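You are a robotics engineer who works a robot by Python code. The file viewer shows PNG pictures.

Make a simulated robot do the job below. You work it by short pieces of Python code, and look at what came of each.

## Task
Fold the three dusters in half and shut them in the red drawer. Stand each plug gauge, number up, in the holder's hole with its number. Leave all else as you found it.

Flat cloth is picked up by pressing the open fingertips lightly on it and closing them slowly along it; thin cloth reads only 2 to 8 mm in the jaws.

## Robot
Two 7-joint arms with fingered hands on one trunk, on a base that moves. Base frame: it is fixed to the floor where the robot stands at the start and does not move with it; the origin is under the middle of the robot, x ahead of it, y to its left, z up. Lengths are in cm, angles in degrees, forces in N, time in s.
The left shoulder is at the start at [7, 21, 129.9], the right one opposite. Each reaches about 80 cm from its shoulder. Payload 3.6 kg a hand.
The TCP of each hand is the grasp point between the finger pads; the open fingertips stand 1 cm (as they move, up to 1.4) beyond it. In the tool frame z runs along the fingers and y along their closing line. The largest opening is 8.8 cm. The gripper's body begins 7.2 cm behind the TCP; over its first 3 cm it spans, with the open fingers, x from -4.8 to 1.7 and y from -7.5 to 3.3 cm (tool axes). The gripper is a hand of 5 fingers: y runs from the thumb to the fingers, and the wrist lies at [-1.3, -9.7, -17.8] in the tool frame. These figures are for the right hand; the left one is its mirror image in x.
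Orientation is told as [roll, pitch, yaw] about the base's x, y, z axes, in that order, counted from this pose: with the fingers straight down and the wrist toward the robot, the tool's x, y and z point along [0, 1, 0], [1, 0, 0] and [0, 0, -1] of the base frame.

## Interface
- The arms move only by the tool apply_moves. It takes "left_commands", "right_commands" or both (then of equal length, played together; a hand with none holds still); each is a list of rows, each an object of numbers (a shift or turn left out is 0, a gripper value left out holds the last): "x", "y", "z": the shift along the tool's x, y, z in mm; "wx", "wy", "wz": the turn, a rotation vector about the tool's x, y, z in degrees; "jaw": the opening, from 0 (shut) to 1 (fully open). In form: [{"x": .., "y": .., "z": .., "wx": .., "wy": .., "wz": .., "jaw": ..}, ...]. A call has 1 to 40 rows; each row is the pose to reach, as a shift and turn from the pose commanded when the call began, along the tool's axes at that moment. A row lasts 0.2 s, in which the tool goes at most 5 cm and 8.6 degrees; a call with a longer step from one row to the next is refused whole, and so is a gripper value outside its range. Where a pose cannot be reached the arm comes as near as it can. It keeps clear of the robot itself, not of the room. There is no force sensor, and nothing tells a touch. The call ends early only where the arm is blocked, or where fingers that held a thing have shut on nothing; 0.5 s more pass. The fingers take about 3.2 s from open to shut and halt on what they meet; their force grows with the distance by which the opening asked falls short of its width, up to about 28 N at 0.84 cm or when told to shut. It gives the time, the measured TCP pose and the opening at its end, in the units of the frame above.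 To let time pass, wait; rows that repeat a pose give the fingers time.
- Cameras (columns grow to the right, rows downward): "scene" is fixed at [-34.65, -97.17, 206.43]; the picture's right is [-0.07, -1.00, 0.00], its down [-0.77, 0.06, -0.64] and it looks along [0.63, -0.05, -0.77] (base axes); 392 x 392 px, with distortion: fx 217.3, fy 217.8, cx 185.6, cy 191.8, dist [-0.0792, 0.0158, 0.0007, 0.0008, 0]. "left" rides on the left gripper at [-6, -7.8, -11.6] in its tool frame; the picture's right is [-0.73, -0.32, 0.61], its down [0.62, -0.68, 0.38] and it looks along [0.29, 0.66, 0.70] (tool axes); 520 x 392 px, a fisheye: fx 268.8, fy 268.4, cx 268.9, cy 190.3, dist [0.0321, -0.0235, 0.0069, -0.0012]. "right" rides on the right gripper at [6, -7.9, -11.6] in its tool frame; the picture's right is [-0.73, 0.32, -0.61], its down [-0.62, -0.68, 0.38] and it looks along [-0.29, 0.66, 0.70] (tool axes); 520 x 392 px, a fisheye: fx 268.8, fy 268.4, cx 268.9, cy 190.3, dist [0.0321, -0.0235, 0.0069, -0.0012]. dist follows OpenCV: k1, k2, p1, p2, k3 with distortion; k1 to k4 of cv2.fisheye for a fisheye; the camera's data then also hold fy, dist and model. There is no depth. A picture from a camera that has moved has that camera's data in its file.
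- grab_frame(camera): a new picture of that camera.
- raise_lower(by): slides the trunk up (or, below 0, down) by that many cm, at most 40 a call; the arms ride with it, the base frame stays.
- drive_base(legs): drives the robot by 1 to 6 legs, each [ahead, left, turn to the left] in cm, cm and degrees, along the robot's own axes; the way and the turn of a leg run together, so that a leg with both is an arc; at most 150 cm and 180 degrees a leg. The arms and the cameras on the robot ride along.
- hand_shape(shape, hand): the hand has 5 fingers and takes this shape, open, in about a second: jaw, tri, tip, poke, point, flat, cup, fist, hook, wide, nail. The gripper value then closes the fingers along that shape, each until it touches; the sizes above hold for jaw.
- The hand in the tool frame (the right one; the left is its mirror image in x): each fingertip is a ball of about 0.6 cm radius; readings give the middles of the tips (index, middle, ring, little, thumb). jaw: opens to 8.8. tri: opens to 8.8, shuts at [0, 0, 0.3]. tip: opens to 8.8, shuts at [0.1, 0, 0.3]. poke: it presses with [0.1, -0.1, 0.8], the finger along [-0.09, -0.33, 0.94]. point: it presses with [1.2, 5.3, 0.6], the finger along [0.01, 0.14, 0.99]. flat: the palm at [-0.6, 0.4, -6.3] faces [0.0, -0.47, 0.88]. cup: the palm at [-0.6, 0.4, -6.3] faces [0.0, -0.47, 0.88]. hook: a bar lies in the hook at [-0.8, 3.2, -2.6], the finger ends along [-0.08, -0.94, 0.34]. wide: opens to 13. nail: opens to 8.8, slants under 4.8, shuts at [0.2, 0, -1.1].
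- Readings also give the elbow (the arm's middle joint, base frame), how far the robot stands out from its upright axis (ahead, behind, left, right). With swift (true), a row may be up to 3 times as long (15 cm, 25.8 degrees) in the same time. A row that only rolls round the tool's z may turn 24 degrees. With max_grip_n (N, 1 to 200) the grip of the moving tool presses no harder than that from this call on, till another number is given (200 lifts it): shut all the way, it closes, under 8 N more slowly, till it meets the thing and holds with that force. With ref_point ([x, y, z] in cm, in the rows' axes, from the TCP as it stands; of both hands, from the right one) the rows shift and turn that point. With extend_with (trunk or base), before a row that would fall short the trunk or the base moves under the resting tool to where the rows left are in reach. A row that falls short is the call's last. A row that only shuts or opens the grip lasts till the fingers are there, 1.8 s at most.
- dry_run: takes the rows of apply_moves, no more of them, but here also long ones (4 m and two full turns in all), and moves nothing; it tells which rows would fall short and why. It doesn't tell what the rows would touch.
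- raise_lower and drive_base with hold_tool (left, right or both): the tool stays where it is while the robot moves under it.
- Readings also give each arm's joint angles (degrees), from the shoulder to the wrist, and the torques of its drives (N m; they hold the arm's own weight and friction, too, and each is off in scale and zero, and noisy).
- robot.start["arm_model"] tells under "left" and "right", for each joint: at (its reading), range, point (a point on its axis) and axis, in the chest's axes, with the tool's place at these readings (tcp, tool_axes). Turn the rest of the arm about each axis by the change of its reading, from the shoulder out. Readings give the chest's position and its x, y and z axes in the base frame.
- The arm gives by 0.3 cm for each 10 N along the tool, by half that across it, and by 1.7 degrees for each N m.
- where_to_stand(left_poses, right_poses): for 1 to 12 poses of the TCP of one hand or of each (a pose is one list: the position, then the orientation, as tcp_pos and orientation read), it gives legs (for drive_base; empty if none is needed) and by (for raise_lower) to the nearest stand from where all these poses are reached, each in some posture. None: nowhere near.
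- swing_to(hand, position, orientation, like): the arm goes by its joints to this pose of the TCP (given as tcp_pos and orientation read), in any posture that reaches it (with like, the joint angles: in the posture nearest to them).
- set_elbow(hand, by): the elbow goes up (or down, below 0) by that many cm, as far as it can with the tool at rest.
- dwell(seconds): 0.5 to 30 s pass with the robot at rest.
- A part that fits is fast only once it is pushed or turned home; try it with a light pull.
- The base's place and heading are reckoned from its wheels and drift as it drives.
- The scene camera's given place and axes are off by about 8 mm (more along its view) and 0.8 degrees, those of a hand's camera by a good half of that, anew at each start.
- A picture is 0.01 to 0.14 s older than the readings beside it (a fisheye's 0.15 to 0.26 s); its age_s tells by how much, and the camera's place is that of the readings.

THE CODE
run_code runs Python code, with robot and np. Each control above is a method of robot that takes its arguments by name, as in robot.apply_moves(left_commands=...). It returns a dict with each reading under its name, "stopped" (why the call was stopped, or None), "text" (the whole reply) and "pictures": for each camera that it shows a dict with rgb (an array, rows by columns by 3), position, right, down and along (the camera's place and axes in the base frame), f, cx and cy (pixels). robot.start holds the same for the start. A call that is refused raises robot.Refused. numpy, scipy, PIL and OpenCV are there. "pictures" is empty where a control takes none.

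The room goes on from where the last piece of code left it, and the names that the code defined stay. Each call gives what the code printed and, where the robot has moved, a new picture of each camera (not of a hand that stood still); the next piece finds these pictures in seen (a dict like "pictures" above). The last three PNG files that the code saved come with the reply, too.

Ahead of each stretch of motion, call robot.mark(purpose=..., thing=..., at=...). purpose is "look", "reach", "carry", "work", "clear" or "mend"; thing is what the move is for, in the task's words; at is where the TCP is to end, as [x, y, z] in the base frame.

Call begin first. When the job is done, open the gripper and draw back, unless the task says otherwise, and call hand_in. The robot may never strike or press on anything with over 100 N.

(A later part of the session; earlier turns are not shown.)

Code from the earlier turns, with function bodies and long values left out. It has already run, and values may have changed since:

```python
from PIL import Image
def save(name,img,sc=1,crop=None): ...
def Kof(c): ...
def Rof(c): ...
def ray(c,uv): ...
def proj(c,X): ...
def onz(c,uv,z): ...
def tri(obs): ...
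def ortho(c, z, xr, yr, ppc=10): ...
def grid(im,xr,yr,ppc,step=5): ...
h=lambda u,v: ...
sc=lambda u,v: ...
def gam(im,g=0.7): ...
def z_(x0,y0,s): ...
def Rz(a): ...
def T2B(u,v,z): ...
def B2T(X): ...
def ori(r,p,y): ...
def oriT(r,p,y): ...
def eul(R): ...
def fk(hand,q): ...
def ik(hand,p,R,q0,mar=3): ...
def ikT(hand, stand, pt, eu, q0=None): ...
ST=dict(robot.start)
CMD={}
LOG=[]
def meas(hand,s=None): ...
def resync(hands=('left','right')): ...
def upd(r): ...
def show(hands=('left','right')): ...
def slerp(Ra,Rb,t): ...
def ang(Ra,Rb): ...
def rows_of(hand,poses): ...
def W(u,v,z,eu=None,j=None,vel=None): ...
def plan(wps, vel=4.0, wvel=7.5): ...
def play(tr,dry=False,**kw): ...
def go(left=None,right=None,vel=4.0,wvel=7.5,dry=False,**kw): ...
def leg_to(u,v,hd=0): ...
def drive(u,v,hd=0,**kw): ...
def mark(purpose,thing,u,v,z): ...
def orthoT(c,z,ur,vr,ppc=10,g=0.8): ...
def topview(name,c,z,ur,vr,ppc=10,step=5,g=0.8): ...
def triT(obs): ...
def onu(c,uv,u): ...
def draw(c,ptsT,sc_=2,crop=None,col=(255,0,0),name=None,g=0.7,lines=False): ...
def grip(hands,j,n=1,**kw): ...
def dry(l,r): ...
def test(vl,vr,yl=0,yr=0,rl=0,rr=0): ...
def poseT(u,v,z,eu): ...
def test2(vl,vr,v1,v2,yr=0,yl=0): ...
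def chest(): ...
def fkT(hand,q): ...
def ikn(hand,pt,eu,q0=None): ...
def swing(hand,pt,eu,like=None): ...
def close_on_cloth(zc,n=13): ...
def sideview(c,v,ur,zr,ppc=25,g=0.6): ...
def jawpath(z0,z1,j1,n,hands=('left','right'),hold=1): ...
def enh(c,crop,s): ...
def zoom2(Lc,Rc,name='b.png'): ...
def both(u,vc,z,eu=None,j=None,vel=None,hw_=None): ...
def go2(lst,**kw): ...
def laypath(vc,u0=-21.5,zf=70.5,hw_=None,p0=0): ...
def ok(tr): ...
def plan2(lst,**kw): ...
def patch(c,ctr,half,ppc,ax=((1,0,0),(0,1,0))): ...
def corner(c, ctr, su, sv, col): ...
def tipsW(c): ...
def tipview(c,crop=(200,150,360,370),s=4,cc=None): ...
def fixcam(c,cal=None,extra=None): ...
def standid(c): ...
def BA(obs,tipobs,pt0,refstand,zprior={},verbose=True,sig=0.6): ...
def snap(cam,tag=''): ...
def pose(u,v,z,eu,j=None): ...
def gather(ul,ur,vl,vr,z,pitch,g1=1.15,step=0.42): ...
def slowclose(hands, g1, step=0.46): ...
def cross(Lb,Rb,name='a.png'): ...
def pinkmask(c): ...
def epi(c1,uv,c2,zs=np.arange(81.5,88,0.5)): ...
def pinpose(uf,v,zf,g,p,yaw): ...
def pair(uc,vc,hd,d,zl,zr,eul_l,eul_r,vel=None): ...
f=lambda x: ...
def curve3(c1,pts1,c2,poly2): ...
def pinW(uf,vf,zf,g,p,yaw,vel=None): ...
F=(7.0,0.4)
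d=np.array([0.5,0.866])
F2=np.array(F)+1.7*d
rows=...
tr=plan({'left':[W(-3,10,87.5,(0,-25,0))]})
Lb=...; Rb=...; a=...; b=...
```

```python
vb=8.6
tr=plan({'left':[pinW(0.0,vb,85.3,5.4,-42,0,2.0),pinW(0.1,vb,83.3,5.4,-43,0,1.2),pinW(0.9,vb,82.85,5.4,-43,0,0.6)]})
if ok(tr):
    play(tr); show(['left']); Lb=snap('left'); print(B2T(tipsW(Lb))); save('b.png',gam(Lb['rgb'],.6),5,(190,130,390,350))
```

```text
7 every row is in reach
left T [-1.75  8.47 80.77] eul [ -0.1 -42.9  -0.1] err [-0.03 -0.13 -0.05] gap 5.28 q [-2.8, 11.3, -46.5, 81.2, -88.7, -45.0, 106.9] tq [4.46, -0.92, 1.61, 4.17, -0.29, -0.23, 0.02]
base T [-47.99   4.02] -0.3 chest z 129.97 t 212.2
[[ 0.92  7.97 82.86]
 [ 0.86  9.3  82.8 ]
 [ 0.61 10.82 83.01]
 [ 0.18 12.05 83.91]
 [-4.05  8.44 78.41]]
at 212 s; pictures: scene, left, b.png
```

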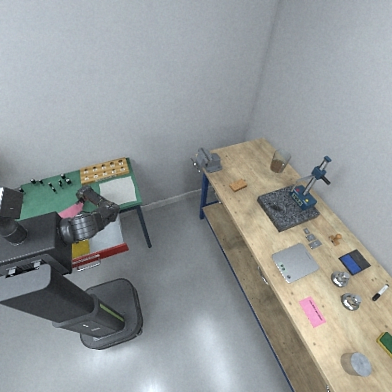

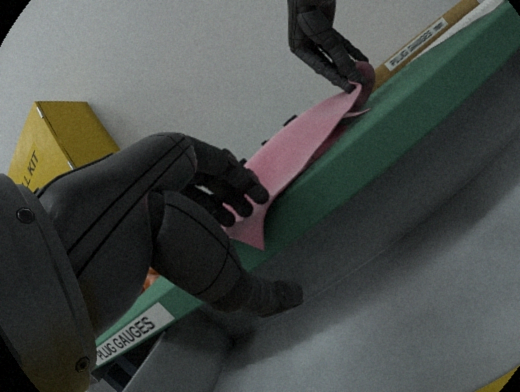

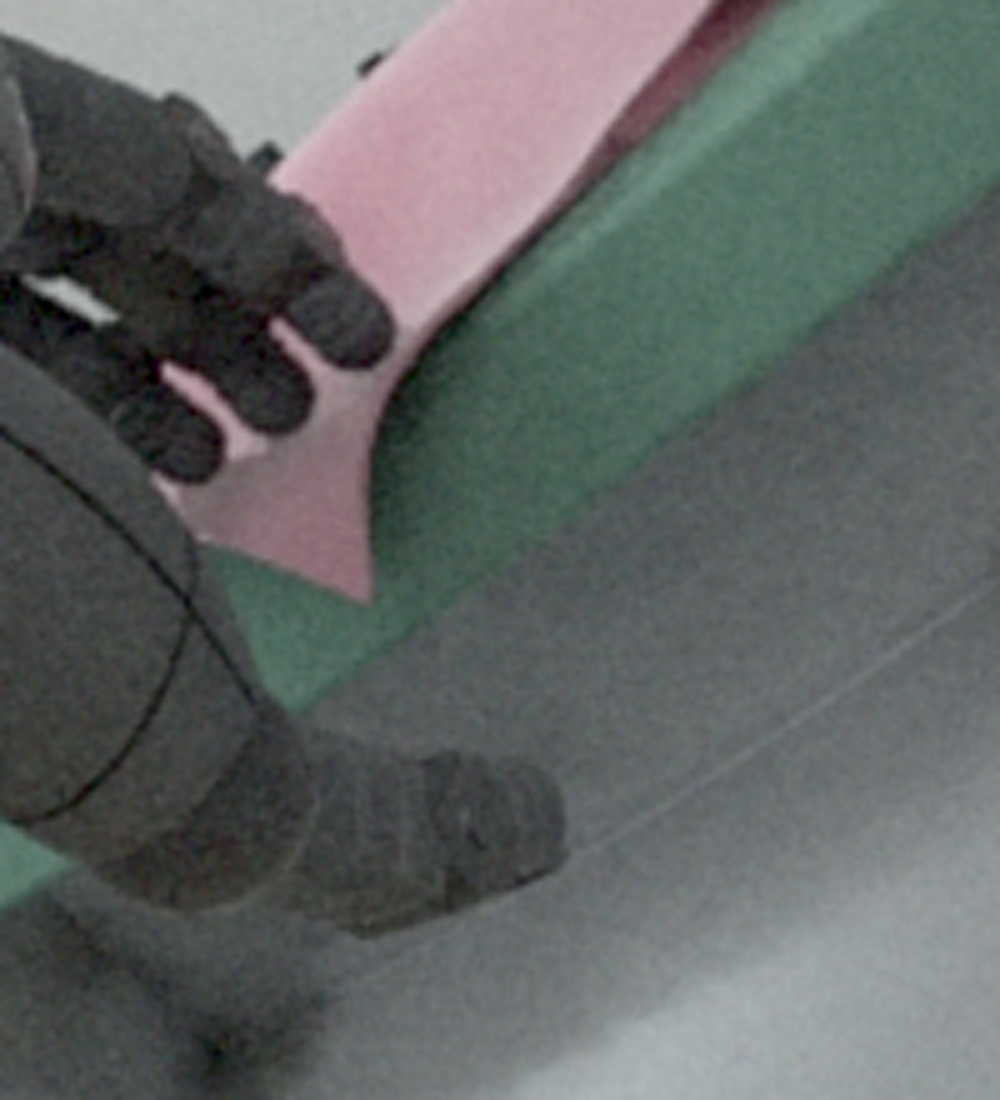

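```python
Lp=fixcam(LOG[[c['i'] for c in LOG if c['cam']=='left'][-2]])
l5=z_(190,130,5); l3=z_(170,0,3)
print(triT([(Lb,l5(370,603)),(Lp,l3(554,864))]),B2T(Lb['position']),B2T(Lp['position']))
for u in (-3,-2.5,-2,-1.5): print(onu(Lb,[l5(370,603)],u))
print(onu(Lb,[l5(372,440),l5(195,540)],-0.4))
```

```text
(array([-3.57,  8.2 , 80.88]), array([-0.9,  1. ,  0.9, -1.5])) [-15.11   2.39  83.77] [-14.86   3.76  94.38]
[[-3.    8.41 80.75]]
[[-2.5   8.66 80.62]]
[[-2.    8.91 80.5 ]]
[[-1.5   9.16 80.37]]
[[-0.4   8.23 81.69]
 [-0.4  10.93 82.09]]
at 212 s; pictures: none, as the robot has not moved
```

```python
def tf(T,F_,v,yaw=0):
    d=np.array(F_)-np.array(T); return pinpose(F_[0],v,F_[1],max(np.linalg.norm(d)-1.2,0.15),-np.degrees(np.arctan2(d[1],d[0])),yaw)
def scoop(keys,v,sub=3):
    keys=np.array(keys,float); rows=[]
    for a,b in zip(keys[:-1],keys[1:]):
        for t in np.arange(1,sub+1)/sub:
            k=a+(b-a)*t; rows.append(tf(k[:2],k[2:],v))
    return rows
keys=[(-3.95,78.4,0.9,82.85),(-3,78.9,1.1,82.9),(-1.9,79.6,1.3,82.9),(-1.3,80.8,1.3,82.9),(-1.1,82.0,0.9,83.1)]
tr={'left':scoop(keys,8.8,2)}
tr['left'].append(tr['left'][-1])
if ok(tr):
    try: play(tr)
    except RuntimeError: pass
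    show(['left']); Lb=snap('left'); print(B2T(tipsW(Lb))); save('b.png',gam(Lb['rgb'],.6),6,(190,150,360,320))
```

```text
9 every row is in reach
left T [-0.15  8.69 82.85] eul [  0.1 -28.8  -0.3] err [ 0.09 -0.11  0.04] gap 0.99 q [-0.4, 12.7, -43.3, 93.4, -52.6, -45.6, 73.3] tq [3.98, -0.82, 1.19, 3.68, -0.12, 0.15, 0.02]
base T [-47.99   4.02] -0.3 chest z 129.94 t 214.5
[[ 0.77  8.08 83.05]
 [ 0.59  9.6  83.12]
 [ 0.55 11.01 83.1 ]
 [ 0.11 12.3  84.21]
 [-0.22  8.64 83.08]]
at 215 s; pictures: scene, left, b.png
```

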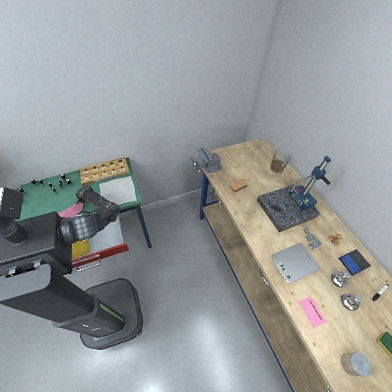

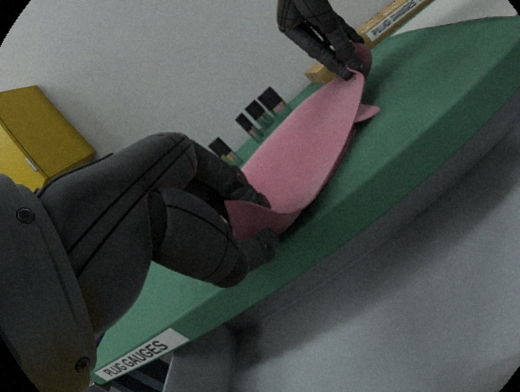

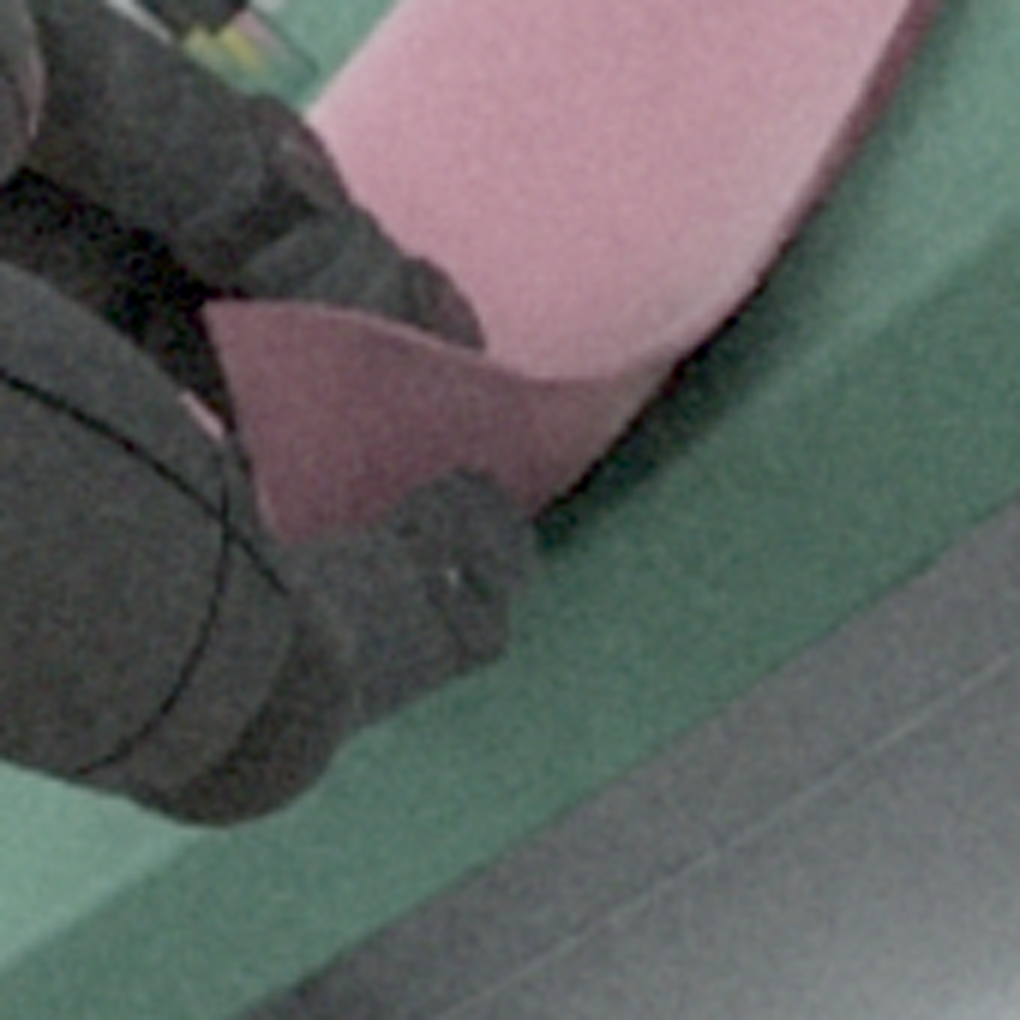

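```python
try:
    play({'left':[pose(-0.15,8.75,83.0,(0,-28,0),0.6/8.8),pose(-0.15,8.75,83.2,(0,-28,0),0.15/8.8),pose(-0.15,8.75,83.3,(0,-28,0),0.15/8.8)]},max_grip_n=12)
except RuntimeError: pass
print(ST['left_fingertips'],ST['left_finger_gap'])
path=[pair(7,2,-48,17.8,89,89.5,(0,-24,0),(0,-8,30),1.3),pair(7,-1.5,-75,18.2,97,97,(0,-24,0),(0,-18,12),1.6),pair(5,-4.5,-90,18.4,104,104,(0,-30,0),(0,-30,0),1.6)]
tr=plan2(path)
if ok(tr):
    mark('mend','pink duster',5,4.7,104)
    try: play(tr)
    except RuntimeError: pass
    show(); print(ST['left_fingertips'],ST['right_fingertips'])
    Lb=snap('left'); Rb=snap('right'); save('b.png',gam(Lb['rgb'],.6),2); save('a.png',gam(Rb['rgb'],.6),2)
    save('c.png',gam(snap('scene')['rgb']),10,(30,160,130,250))
```

```text
[[-0.53, 0.8, 0.25], [0.92, 0.57, 0.25], [2.3, 0.15, 0.09], [3.59, 0.34, -1.04], [-0.05, -0.11, 0.05]] 0.38
18 every row is in reach
left T [  5.01   4.52 103.9 ] eul [ -0.1 -30.2  -0. ] err [ 0.01 -0.18 -0.1 ] gap 0.29 q [17.0, 5.8, -43.0, 115.1, -30.1, -74.0, 43.6] tq [8.6, -2.48, 2.64, 4.49, -0.71, 0.35, -0.04]
right T [  4.92 -13.77 103.97] eul [  0.2 -30.1   0. ] err [-0.08 -0.07 -0.03] gap 0.0 q [11.7, 34.2, -29.3, 126.5, -7.6, -64.5, 46.4] tq [6.66, 4.77, 4.48, 3.8, -0.8, 0.2, -0.02]
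base T [-47.99   4.02] -0.3 chest z 129.92 t 220.0
[[-0.53, 0.8, 0.25], [0.86, 0.57, 0.26], [2.3, 0.15, 0.09], [3.59, 0.27, -1.02], [0.04, -0.17, 0.01]] [[0.96, 0.06, 0.29], [-0.99, 0.43, 0.58], [-2.35, -0.16, -0.08], [-3.48, -0.06, -0.98], [0.07, -0.37, 0.4]]
at 221 s; pictures: scene, right, left, b.png, a.png, c.png
```

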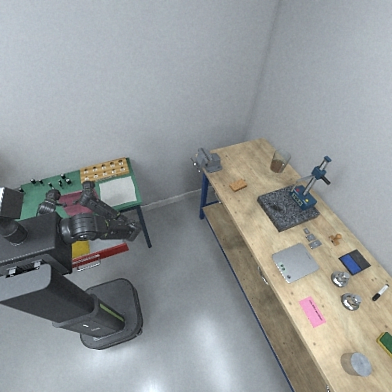

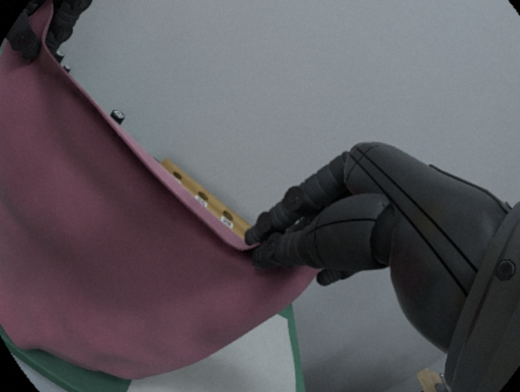

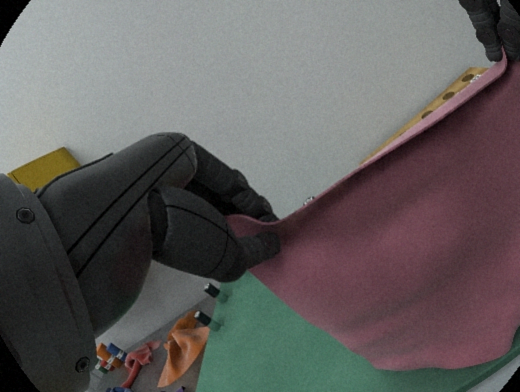

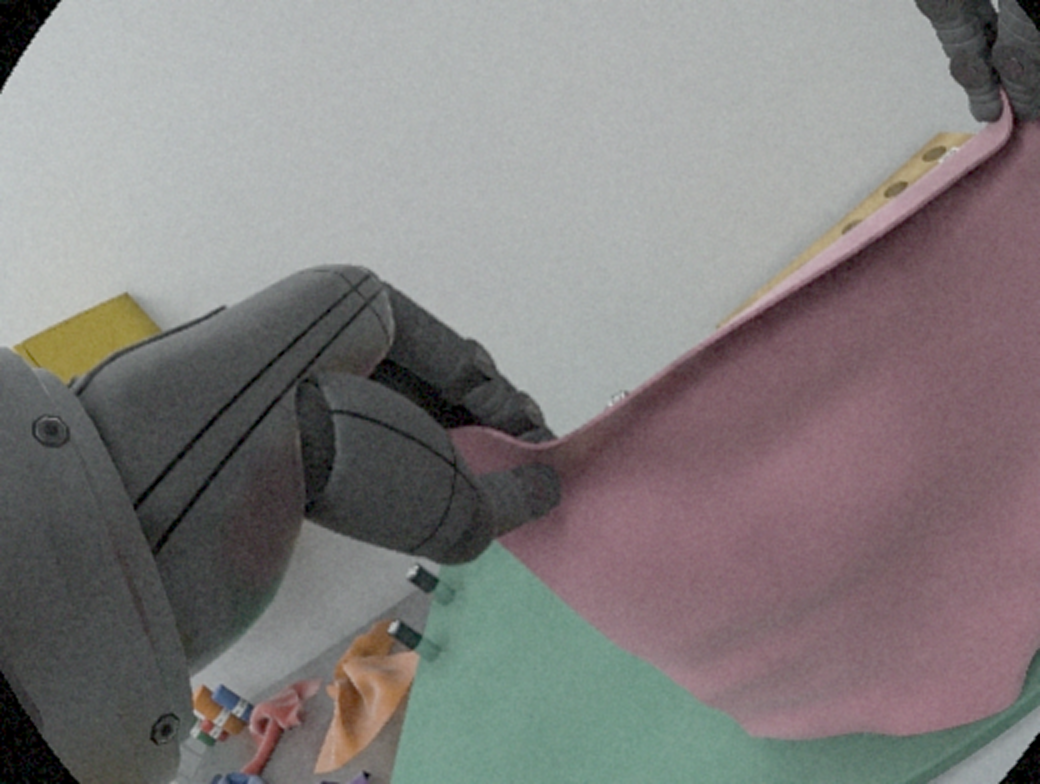

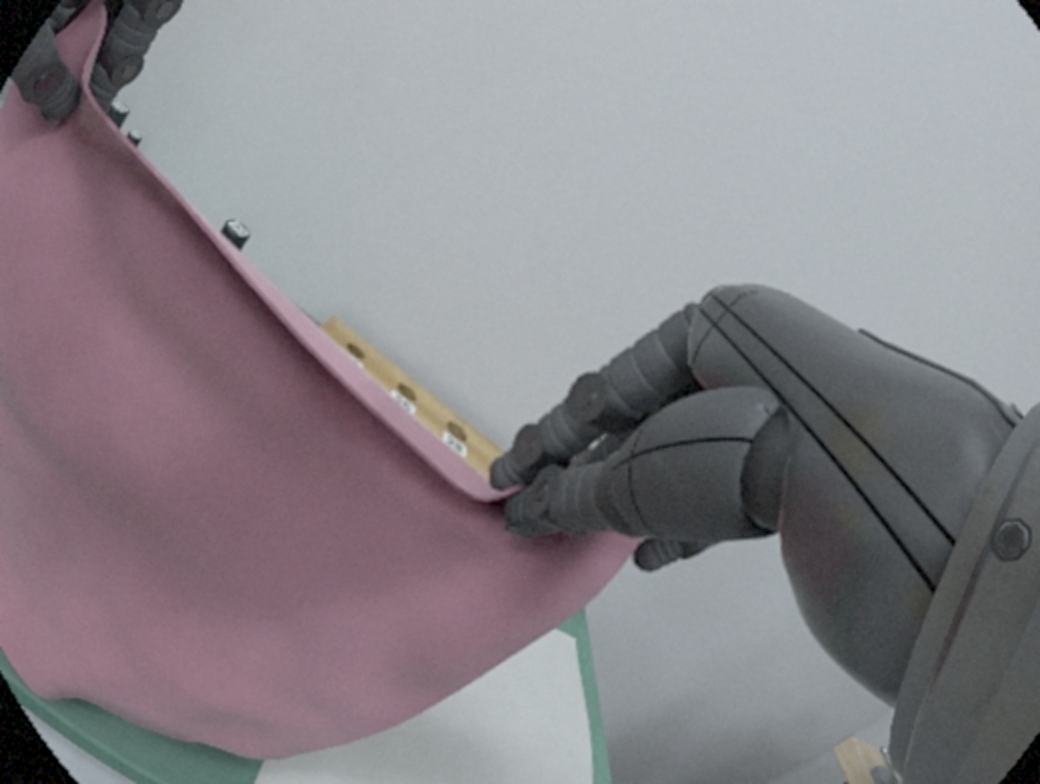

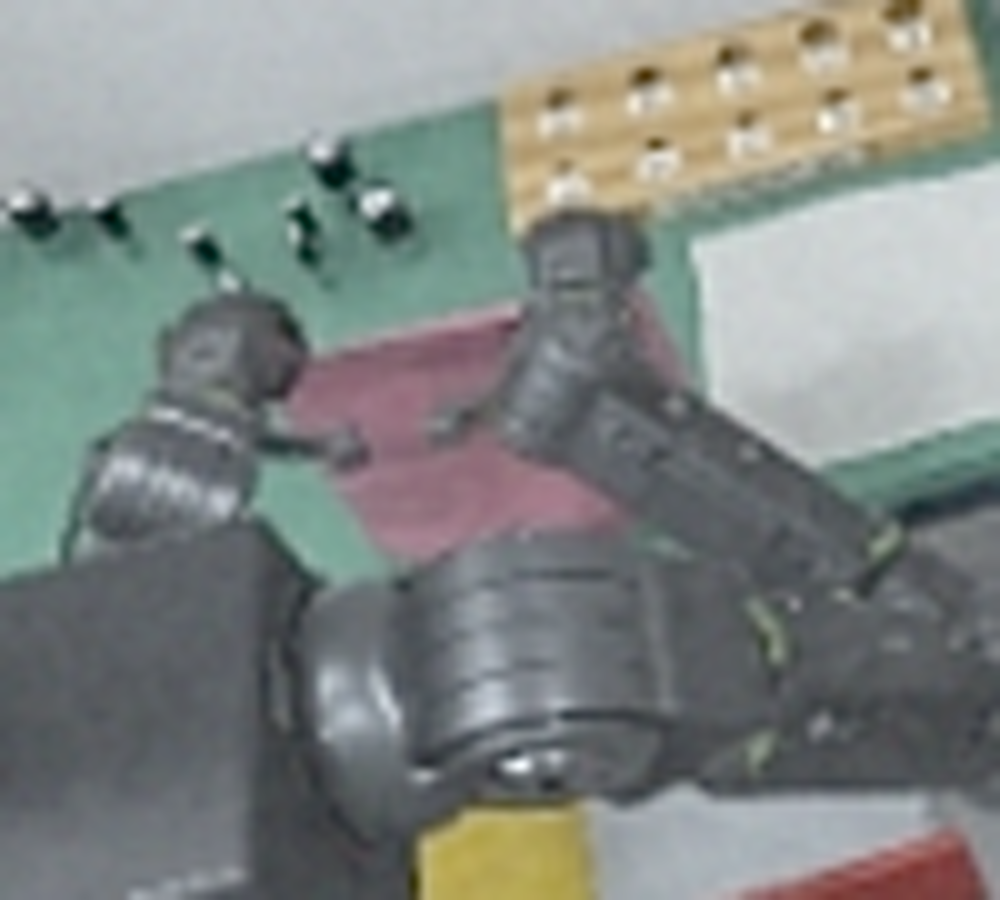

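```python
show()
cs=fixcam(snap('scene')); cl=snap('left'); cr=snap('right')
save('s.png',gam(cs['rgb'],0.8),4,(40,60,260,260))
save('l.png',gam(cl['rgb'],0.7),2); save('r.png',gam(cr['rgb'],0.7),2)
```

```text
left T [  5.01   4.52 103.9 ] eul [ -0.1 -30.2  -0. ] err [ 0.01 -0.18 -0.1 ] gap 0.29 q [17.0, 5.8, -43.0, 115.1, -30.1, -74.0, 43.6] tq [8.6, -2.48, 2.64, 4.49, -0.71, 0.35, -0.04]
right T [  4.92 -13.77 103.97] eul [  0.2 -30.1   0. ] err [-0.08 -0.07 -0.03] gap 0.0 q [11.7, 34.2, -29.3, 126.5, -7.6, -64.5, 46.4] tq [6.66, 4.77, 4.48, 3.8, -0.8, 0.2, -0.02]
base T [-47.99   4.02] -0.3 chest z 129.92 t 220.0
at 221 s; pictures: s.png, l.png, r.png
```

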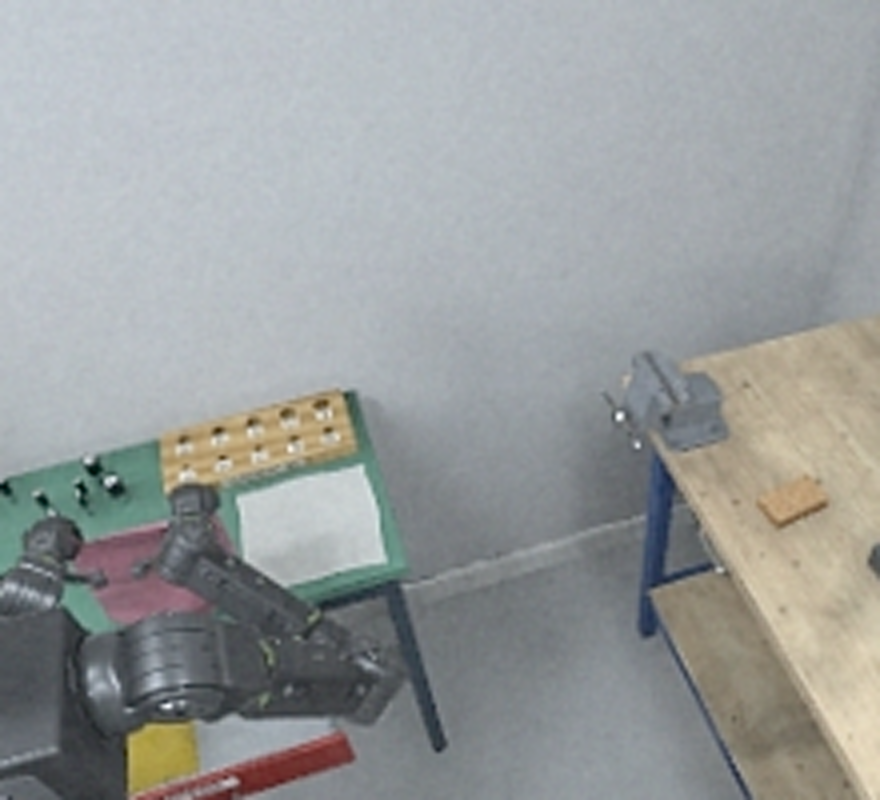

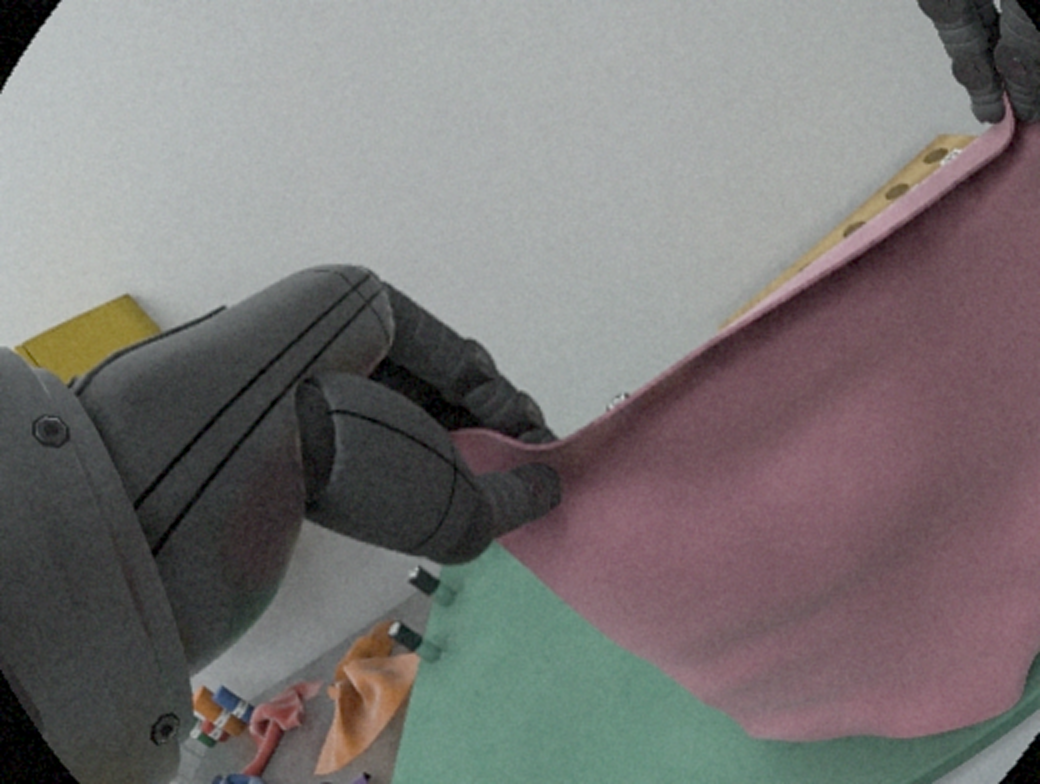

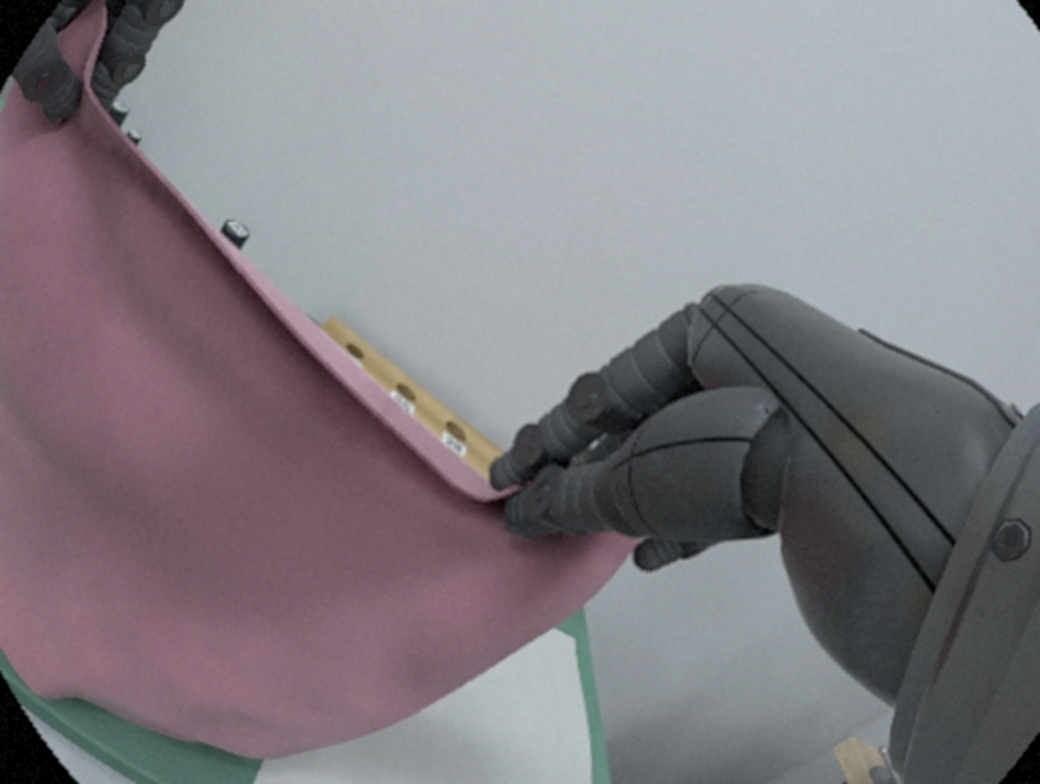

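```python
hw=9.2
path=[both(-1,-7,103.5,(0,-33,0),vel=2.0),both(-6,-8.5,100.5,(0,-30,0),vel=2.0),both(-7.5,-8.75,97,(0,-25,0),vel=1.6)]
tr=plan2(path); ok(tr)
```

```text
10 every row is in reach
at 221 s; pictures: scene
```

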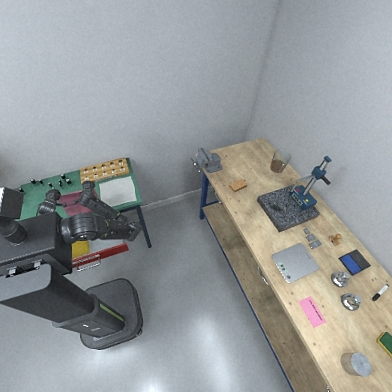

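```python
def chk(pts):
    q={h:np.array(ST[h+'_joint angles']) for h in ('left','right')}
    for (u,vc,z,p) in pts:
        s=f'{u,vc,z,p} '
        for h,sg in(('left',1),('right',-1)):
            q[h],e,a=ikn(h,(u,vc+sg*hw,z),(0,p,0),q[h]); s+=f' {h} {q[h].round(0)} {e:.1f} {a:.1f}'
        print(s)
chk([(5,-4.5,104,-30),(-1,-7,103.5,-33),(-6,-8.5,100.5,-30),(-7.5,-8.75,97,-25),(-8,-8.75,93,-22),(-13,-8.75,88,-18),(-18.5,-8.75,83,-12),(-16,-8.75,79,-5),(-9,-8.75,73,2)])
```

```text
(5, -4.5, 104, -30)  left [ 17.   6. -43. 115. -30. -74.  43.] 0.0 0.0 right [ 12.  34. -29. 126.  -7. -64.  46.] 0.0 0.0
(-1, -7, 103.5, -33)  left [ 10.   5. -51. 121. -42. -76.  47.] 0.0 0.0 right [ -4.  41. -23. 137. -14. -59.  52.] 0.0 0.0
(-6, -8.5, 100.5, -30)  left [  3.   5. -57. 122. -48. -78.  51.] 0.0 0.0 right [-18.  45. -19. 141. -19. -55.  57.] 0.0 0.0
(-7.5, -8.75, 97, -25)  left [  1.   5. -57. 119. -47. -78.  52.] 0.0 0.0 right [-20.  45. -20. 138. -18. -54.  57.] 0.0 0.0
(-8, -8.75, 93, -22)  left [ -1.   6. -56. 114. -46. -75.  56.] 0.0 0.0 right [-21.  43. -22. 132. -19. -51.  58.] 0.0 0.0
(-13, -8.75, 88, -18)  left [ -7.   9. -59. 112. -49. -73.  63.] 0.0 0.0 right [-30.  42. -22. 129. -27. -46.  62.] 0.0 0.0
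(-18.5, -8.75, 83, -12)  left [-12.  10. -61. 108. -50. -71.  68.] 0.0 0.0 right [-37.  40. -23. 125. -31. -42.  65.] 0.0 0.0
(-16, -8.75, 79, -5)  left [ -7.   7. -57.  99. -40. -68.  66.] 0.0 0.0 right [-25.  40. -29. 116. -18. -45.  59.] 0.0 0.0
(-9, -8.75, 73, 2)  left [  5.   2. -51.  77. -26. -59.  62.] 0.0 0.0 right [ -5.  34. -35.  94.  -3. -43.  49.] 0.0 0.0
at 221 s; pictures: none, as the robot has not moved
```

```python
mark('carry','pink duster',-8,-8.75,97)
path=[both(-1,-7,103.5,(0,-36,0),vel=2.0),both(-6,-8.5,100.5,(0,-34,0),vel=2.0),both(-8,-8.75,97,(0,-29,0),vel=1.6)]
go2(path)
show()
cl=snap('left'); cr=snap('right'); cs=fixcam(snap('scene'))
save('l.png',gam(cl['rgb'],0.7),2); save('r.png',gam(cr['rgb'],0.7),2)
save('s.png',gam(cs['rgb'],0.8),6,(30,160,160,280))
```

```text
left T [-7.96  0.24 96.95] eul [ -0.1 -29.1  -0.2] err [ 0.04 -0.21 -0.05] gap 0.26 q [-3.9, 4.6, -55.5, 119.0, -53.3, -71.4, 53.3] tq [3.5, -3.52, 1.3, 4.67, -0.63, 0.15, -0.06]
right T [ -8.13 -18.06  96.99] eul [  0.1 -29.1   0.2] err [-0.13 -0.11 -0.01] gap 0.0 q [-24.0, 45.4, -20.4, 137.8, -26.4, -50.3, 62.5] tq [1.05, 6.08, 3.75, 4.36, -0.56, 0.12, 0.01]
base T [-47.99   4.02] -0.3 chest z 129.94 t 223.3
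at 223 s; pictures: scene, right, left, l.png, r.png, s.png
```

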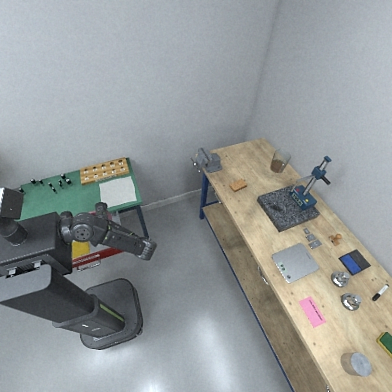

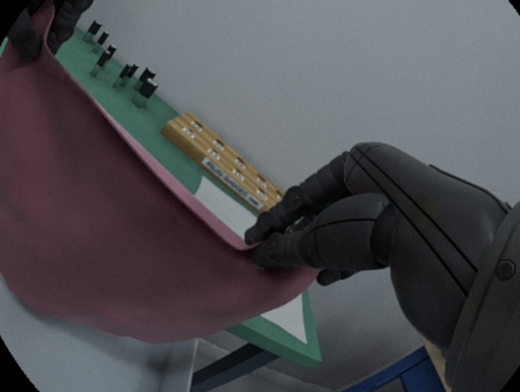

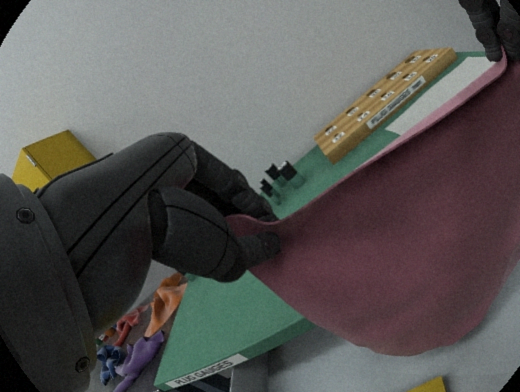

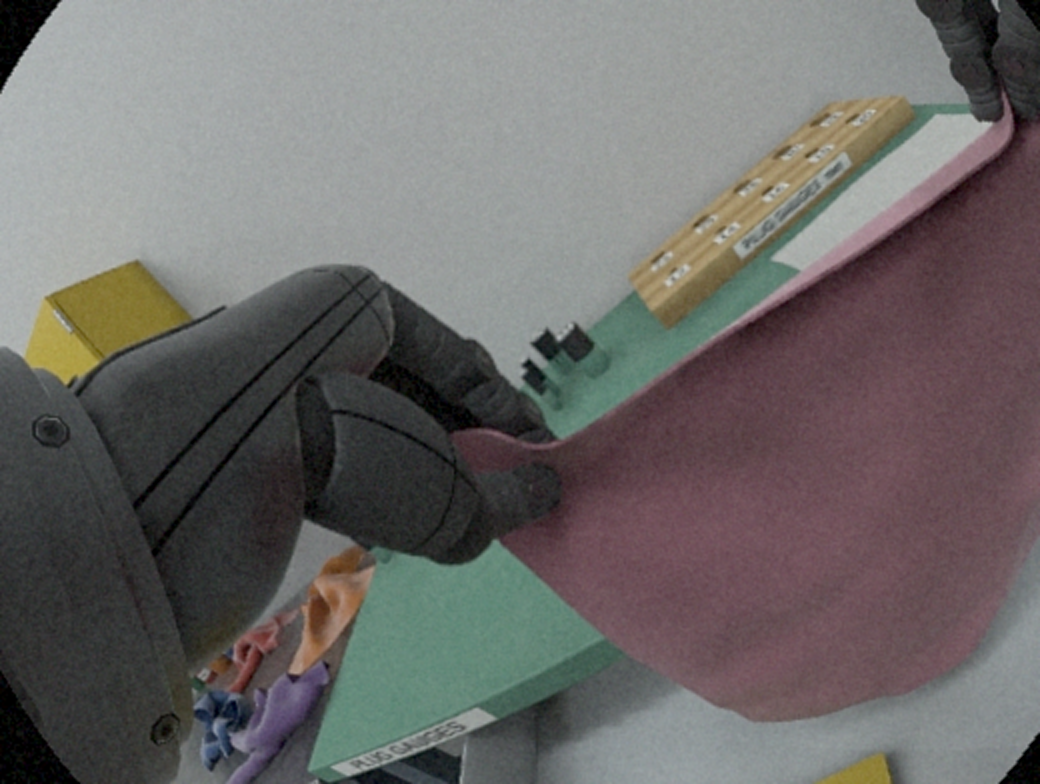

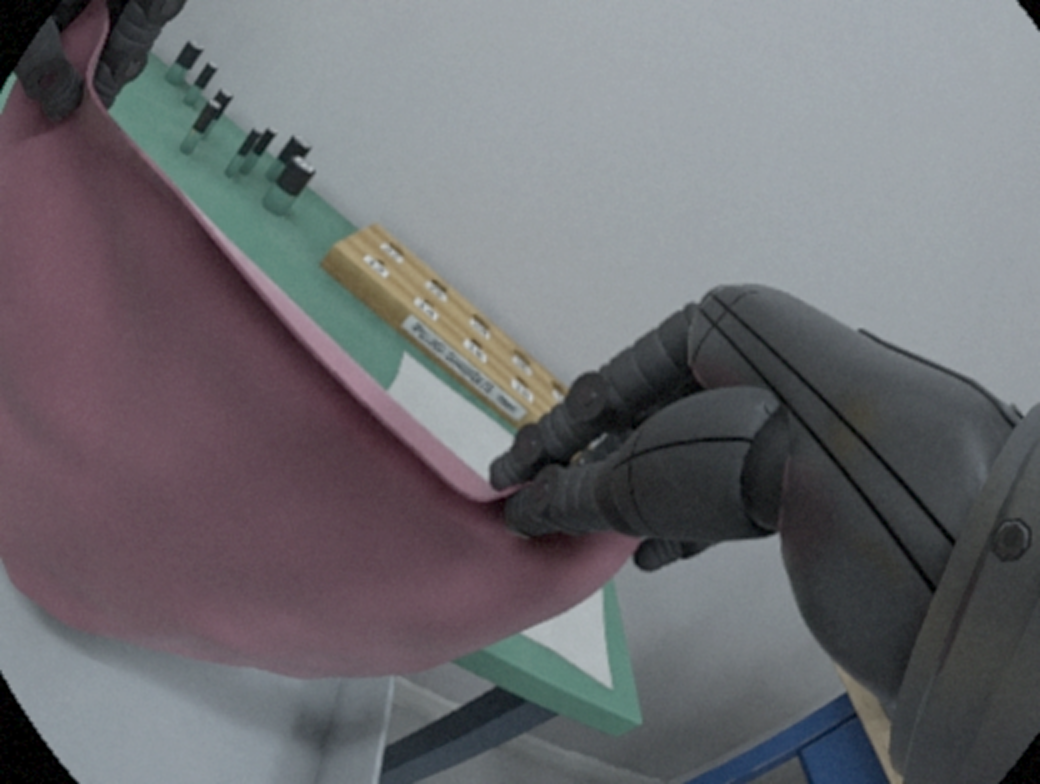

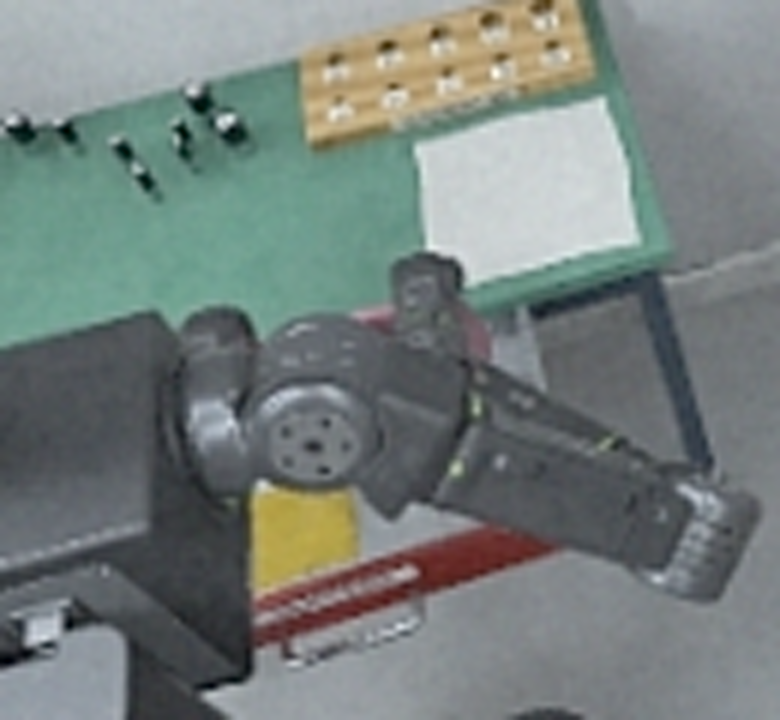

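```python
pl=np.array([(500,540),(610,642),(715,705),(760,721),(830,712),(905,693),(975,653),(1005,595),(1035,540)])/2
pr=np.array([(0,555),(15,588),(75,625),(150,645),(230,667),(310,678),(400,674),(460,657),(530,628),(600,585),(638,543)])/2
curve3(cl,pl,cr,pr)
for u in(-9,-6,-3):
    print(u); print(onu(cl,pl,u).round(1)[:,1:].T); print(onu(cr,pr,u).round(1)[:,1:].T)
print(B2T(cl['position']),B2T(cr['position']))
save('l.png',gam(cl['rgb'],0.5),3,(230,200,520,392)); save('r.png',gam(cr['rgb'],0.5),3,(0,200,340,392))
```

```text
[13.42 17.04 83.84] 211.9 | [ 7.18 14.34 73.62] 136.7 | [ 1.54  9.8  66.92] 73.3 | [-0.53  7.4  64.83] 48.0 | [-1.84  2.55 62.86] 11.9 | [-9.95 -4.09 77.94] 0.0 | [-13.01  -7.15  84.77] 0.0 | [ -9.31 -10.07  78.85] 0.1 | [ -8.41 -12.59  79.35] 0.0 | 
-9
[[  1.8   2.4   2.2   1.7  -0.7  -3.9  -7.9 -10.2 -12.3]
 [ 96.7  91.   84.4  81.3  78.5  75.6  74.6  78.2  80.5]]
[[ -3.   -4.1  -8.  -11.6 -14.8 -17.4 -19.5 -20.3 -20.9 -21.1 -20.7]
 [ 76.3  74.3  76.1  79.7  82.3  85.   88.2  90.7  93.5  96.3  98.2]]
-6
[[  3.8   4.6   4.4   3.7   0.7  -3.4  -8.4 -11.4 -14. ]
 [ 94.9  87.8  79.4  75.5  72.   68.3  67.   71.5  74.5]]
[[ -0.7  -2.1  -7.  -11.6 -15.7 -18.9 -21.5 -22.6 -23.3 -23.6 -23.1]
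 [ 69.1  66.7  68.9  73.5  76.8  80.1  84.2  87.3  90.9  94.5  96.8]]
-3
[[  5.9   6.8   6.5   5.7   2.   -2.9  -9.  -12.5 -15.7]
 [ 93.2  84.6  74.5  69.6  65.4  61.   59.4  64.9  68.5]]
[[  1.6  -0.1  -6.  -11.6 -16.5 -20.4 -23.6 -24.8 -25.8 -26.1 -25.4]
 [ 61.9  59.   61.6  67.2  71.2  75.3  80.2  84.   88.3  92.6  95.4]]
[-20.23  -5.82 103.07] [-20.35 -11.73 103.38]
at 223 s; pictures: l.png, r.png
```

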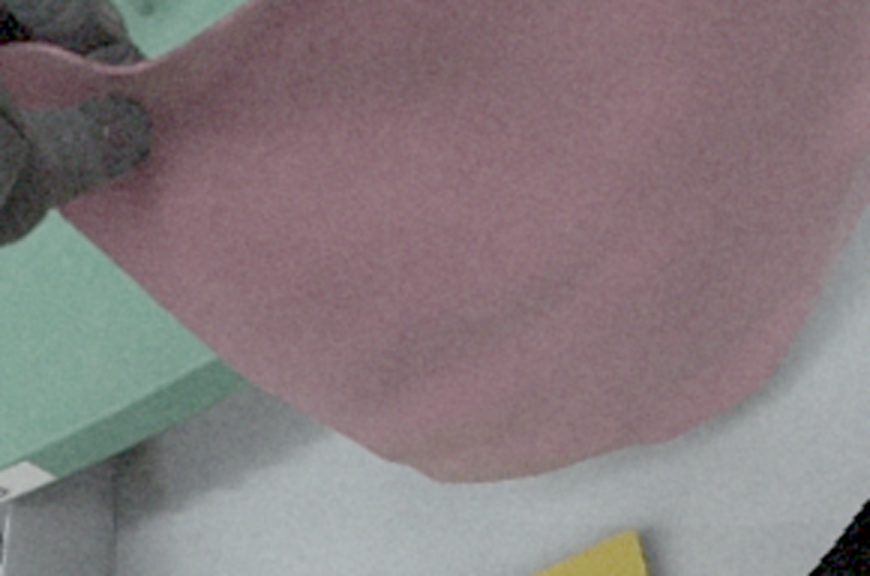

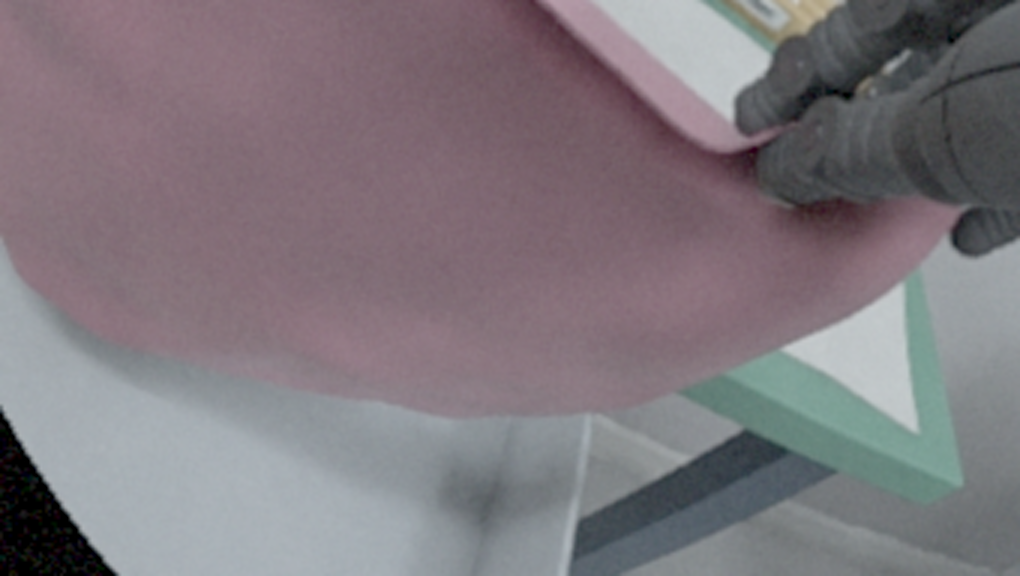

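```python
mark('work','pink duster',-19.5,-10,83)
vc=-10.0
path=[both(-8.3,vc,94.0,(0,-26,0),vel=1.5),both(-11.5,vc,91.8,(0,-23,0),vel=1.3),both(-15.5,vc,88.2,(0,-18,0),vel=1.3),both(-19.5,vc,83.5,(0,-10,0),vel=1.3)]
tr=plan2(path)
if ok(tr): play(tr)
show()
cl=snap('left'); cr=snap('right'); cs=fixcam(snap('scene'))
save('l.png',gam(cl['rgb'],0.6),2); save('r.png',gam(cr['rgb'],0.6),2)
save('s.png',gam(cs['rgb'],0.8),6,(30,160,160,280))
```

```text
16 every row is in reach
left T [-19.52  -0.95  83.45] eul [  0.1 -10.1  -0. ] err [-0.02 -0.15 -0.05] gap 0.29 q [-15.5, 5.9, -58.8, 107.7, -51.5, -70.6, 63.9] tq [0.65, -3.62, 0.25, 4.62, -0.52, -0.05, -0.09]
right T [-19.66 -19.27  83.51] eul [  0.1 -10.    0. ] err [-0.16 -0.07  0.01] gap 0.0 q [-38.7, 44.3, -22.7, 127.1, -28.7, -43.7, 66.6] tq [-1.77, 5.36, 2.56, 3.86, -0.46, 0.02, 0.0]
base T [-47.99   4.02] -0.3 chest z 129.92 t 227.5
at 227 s; pictures: scene, right, left, l.png, r.png, s.png
```

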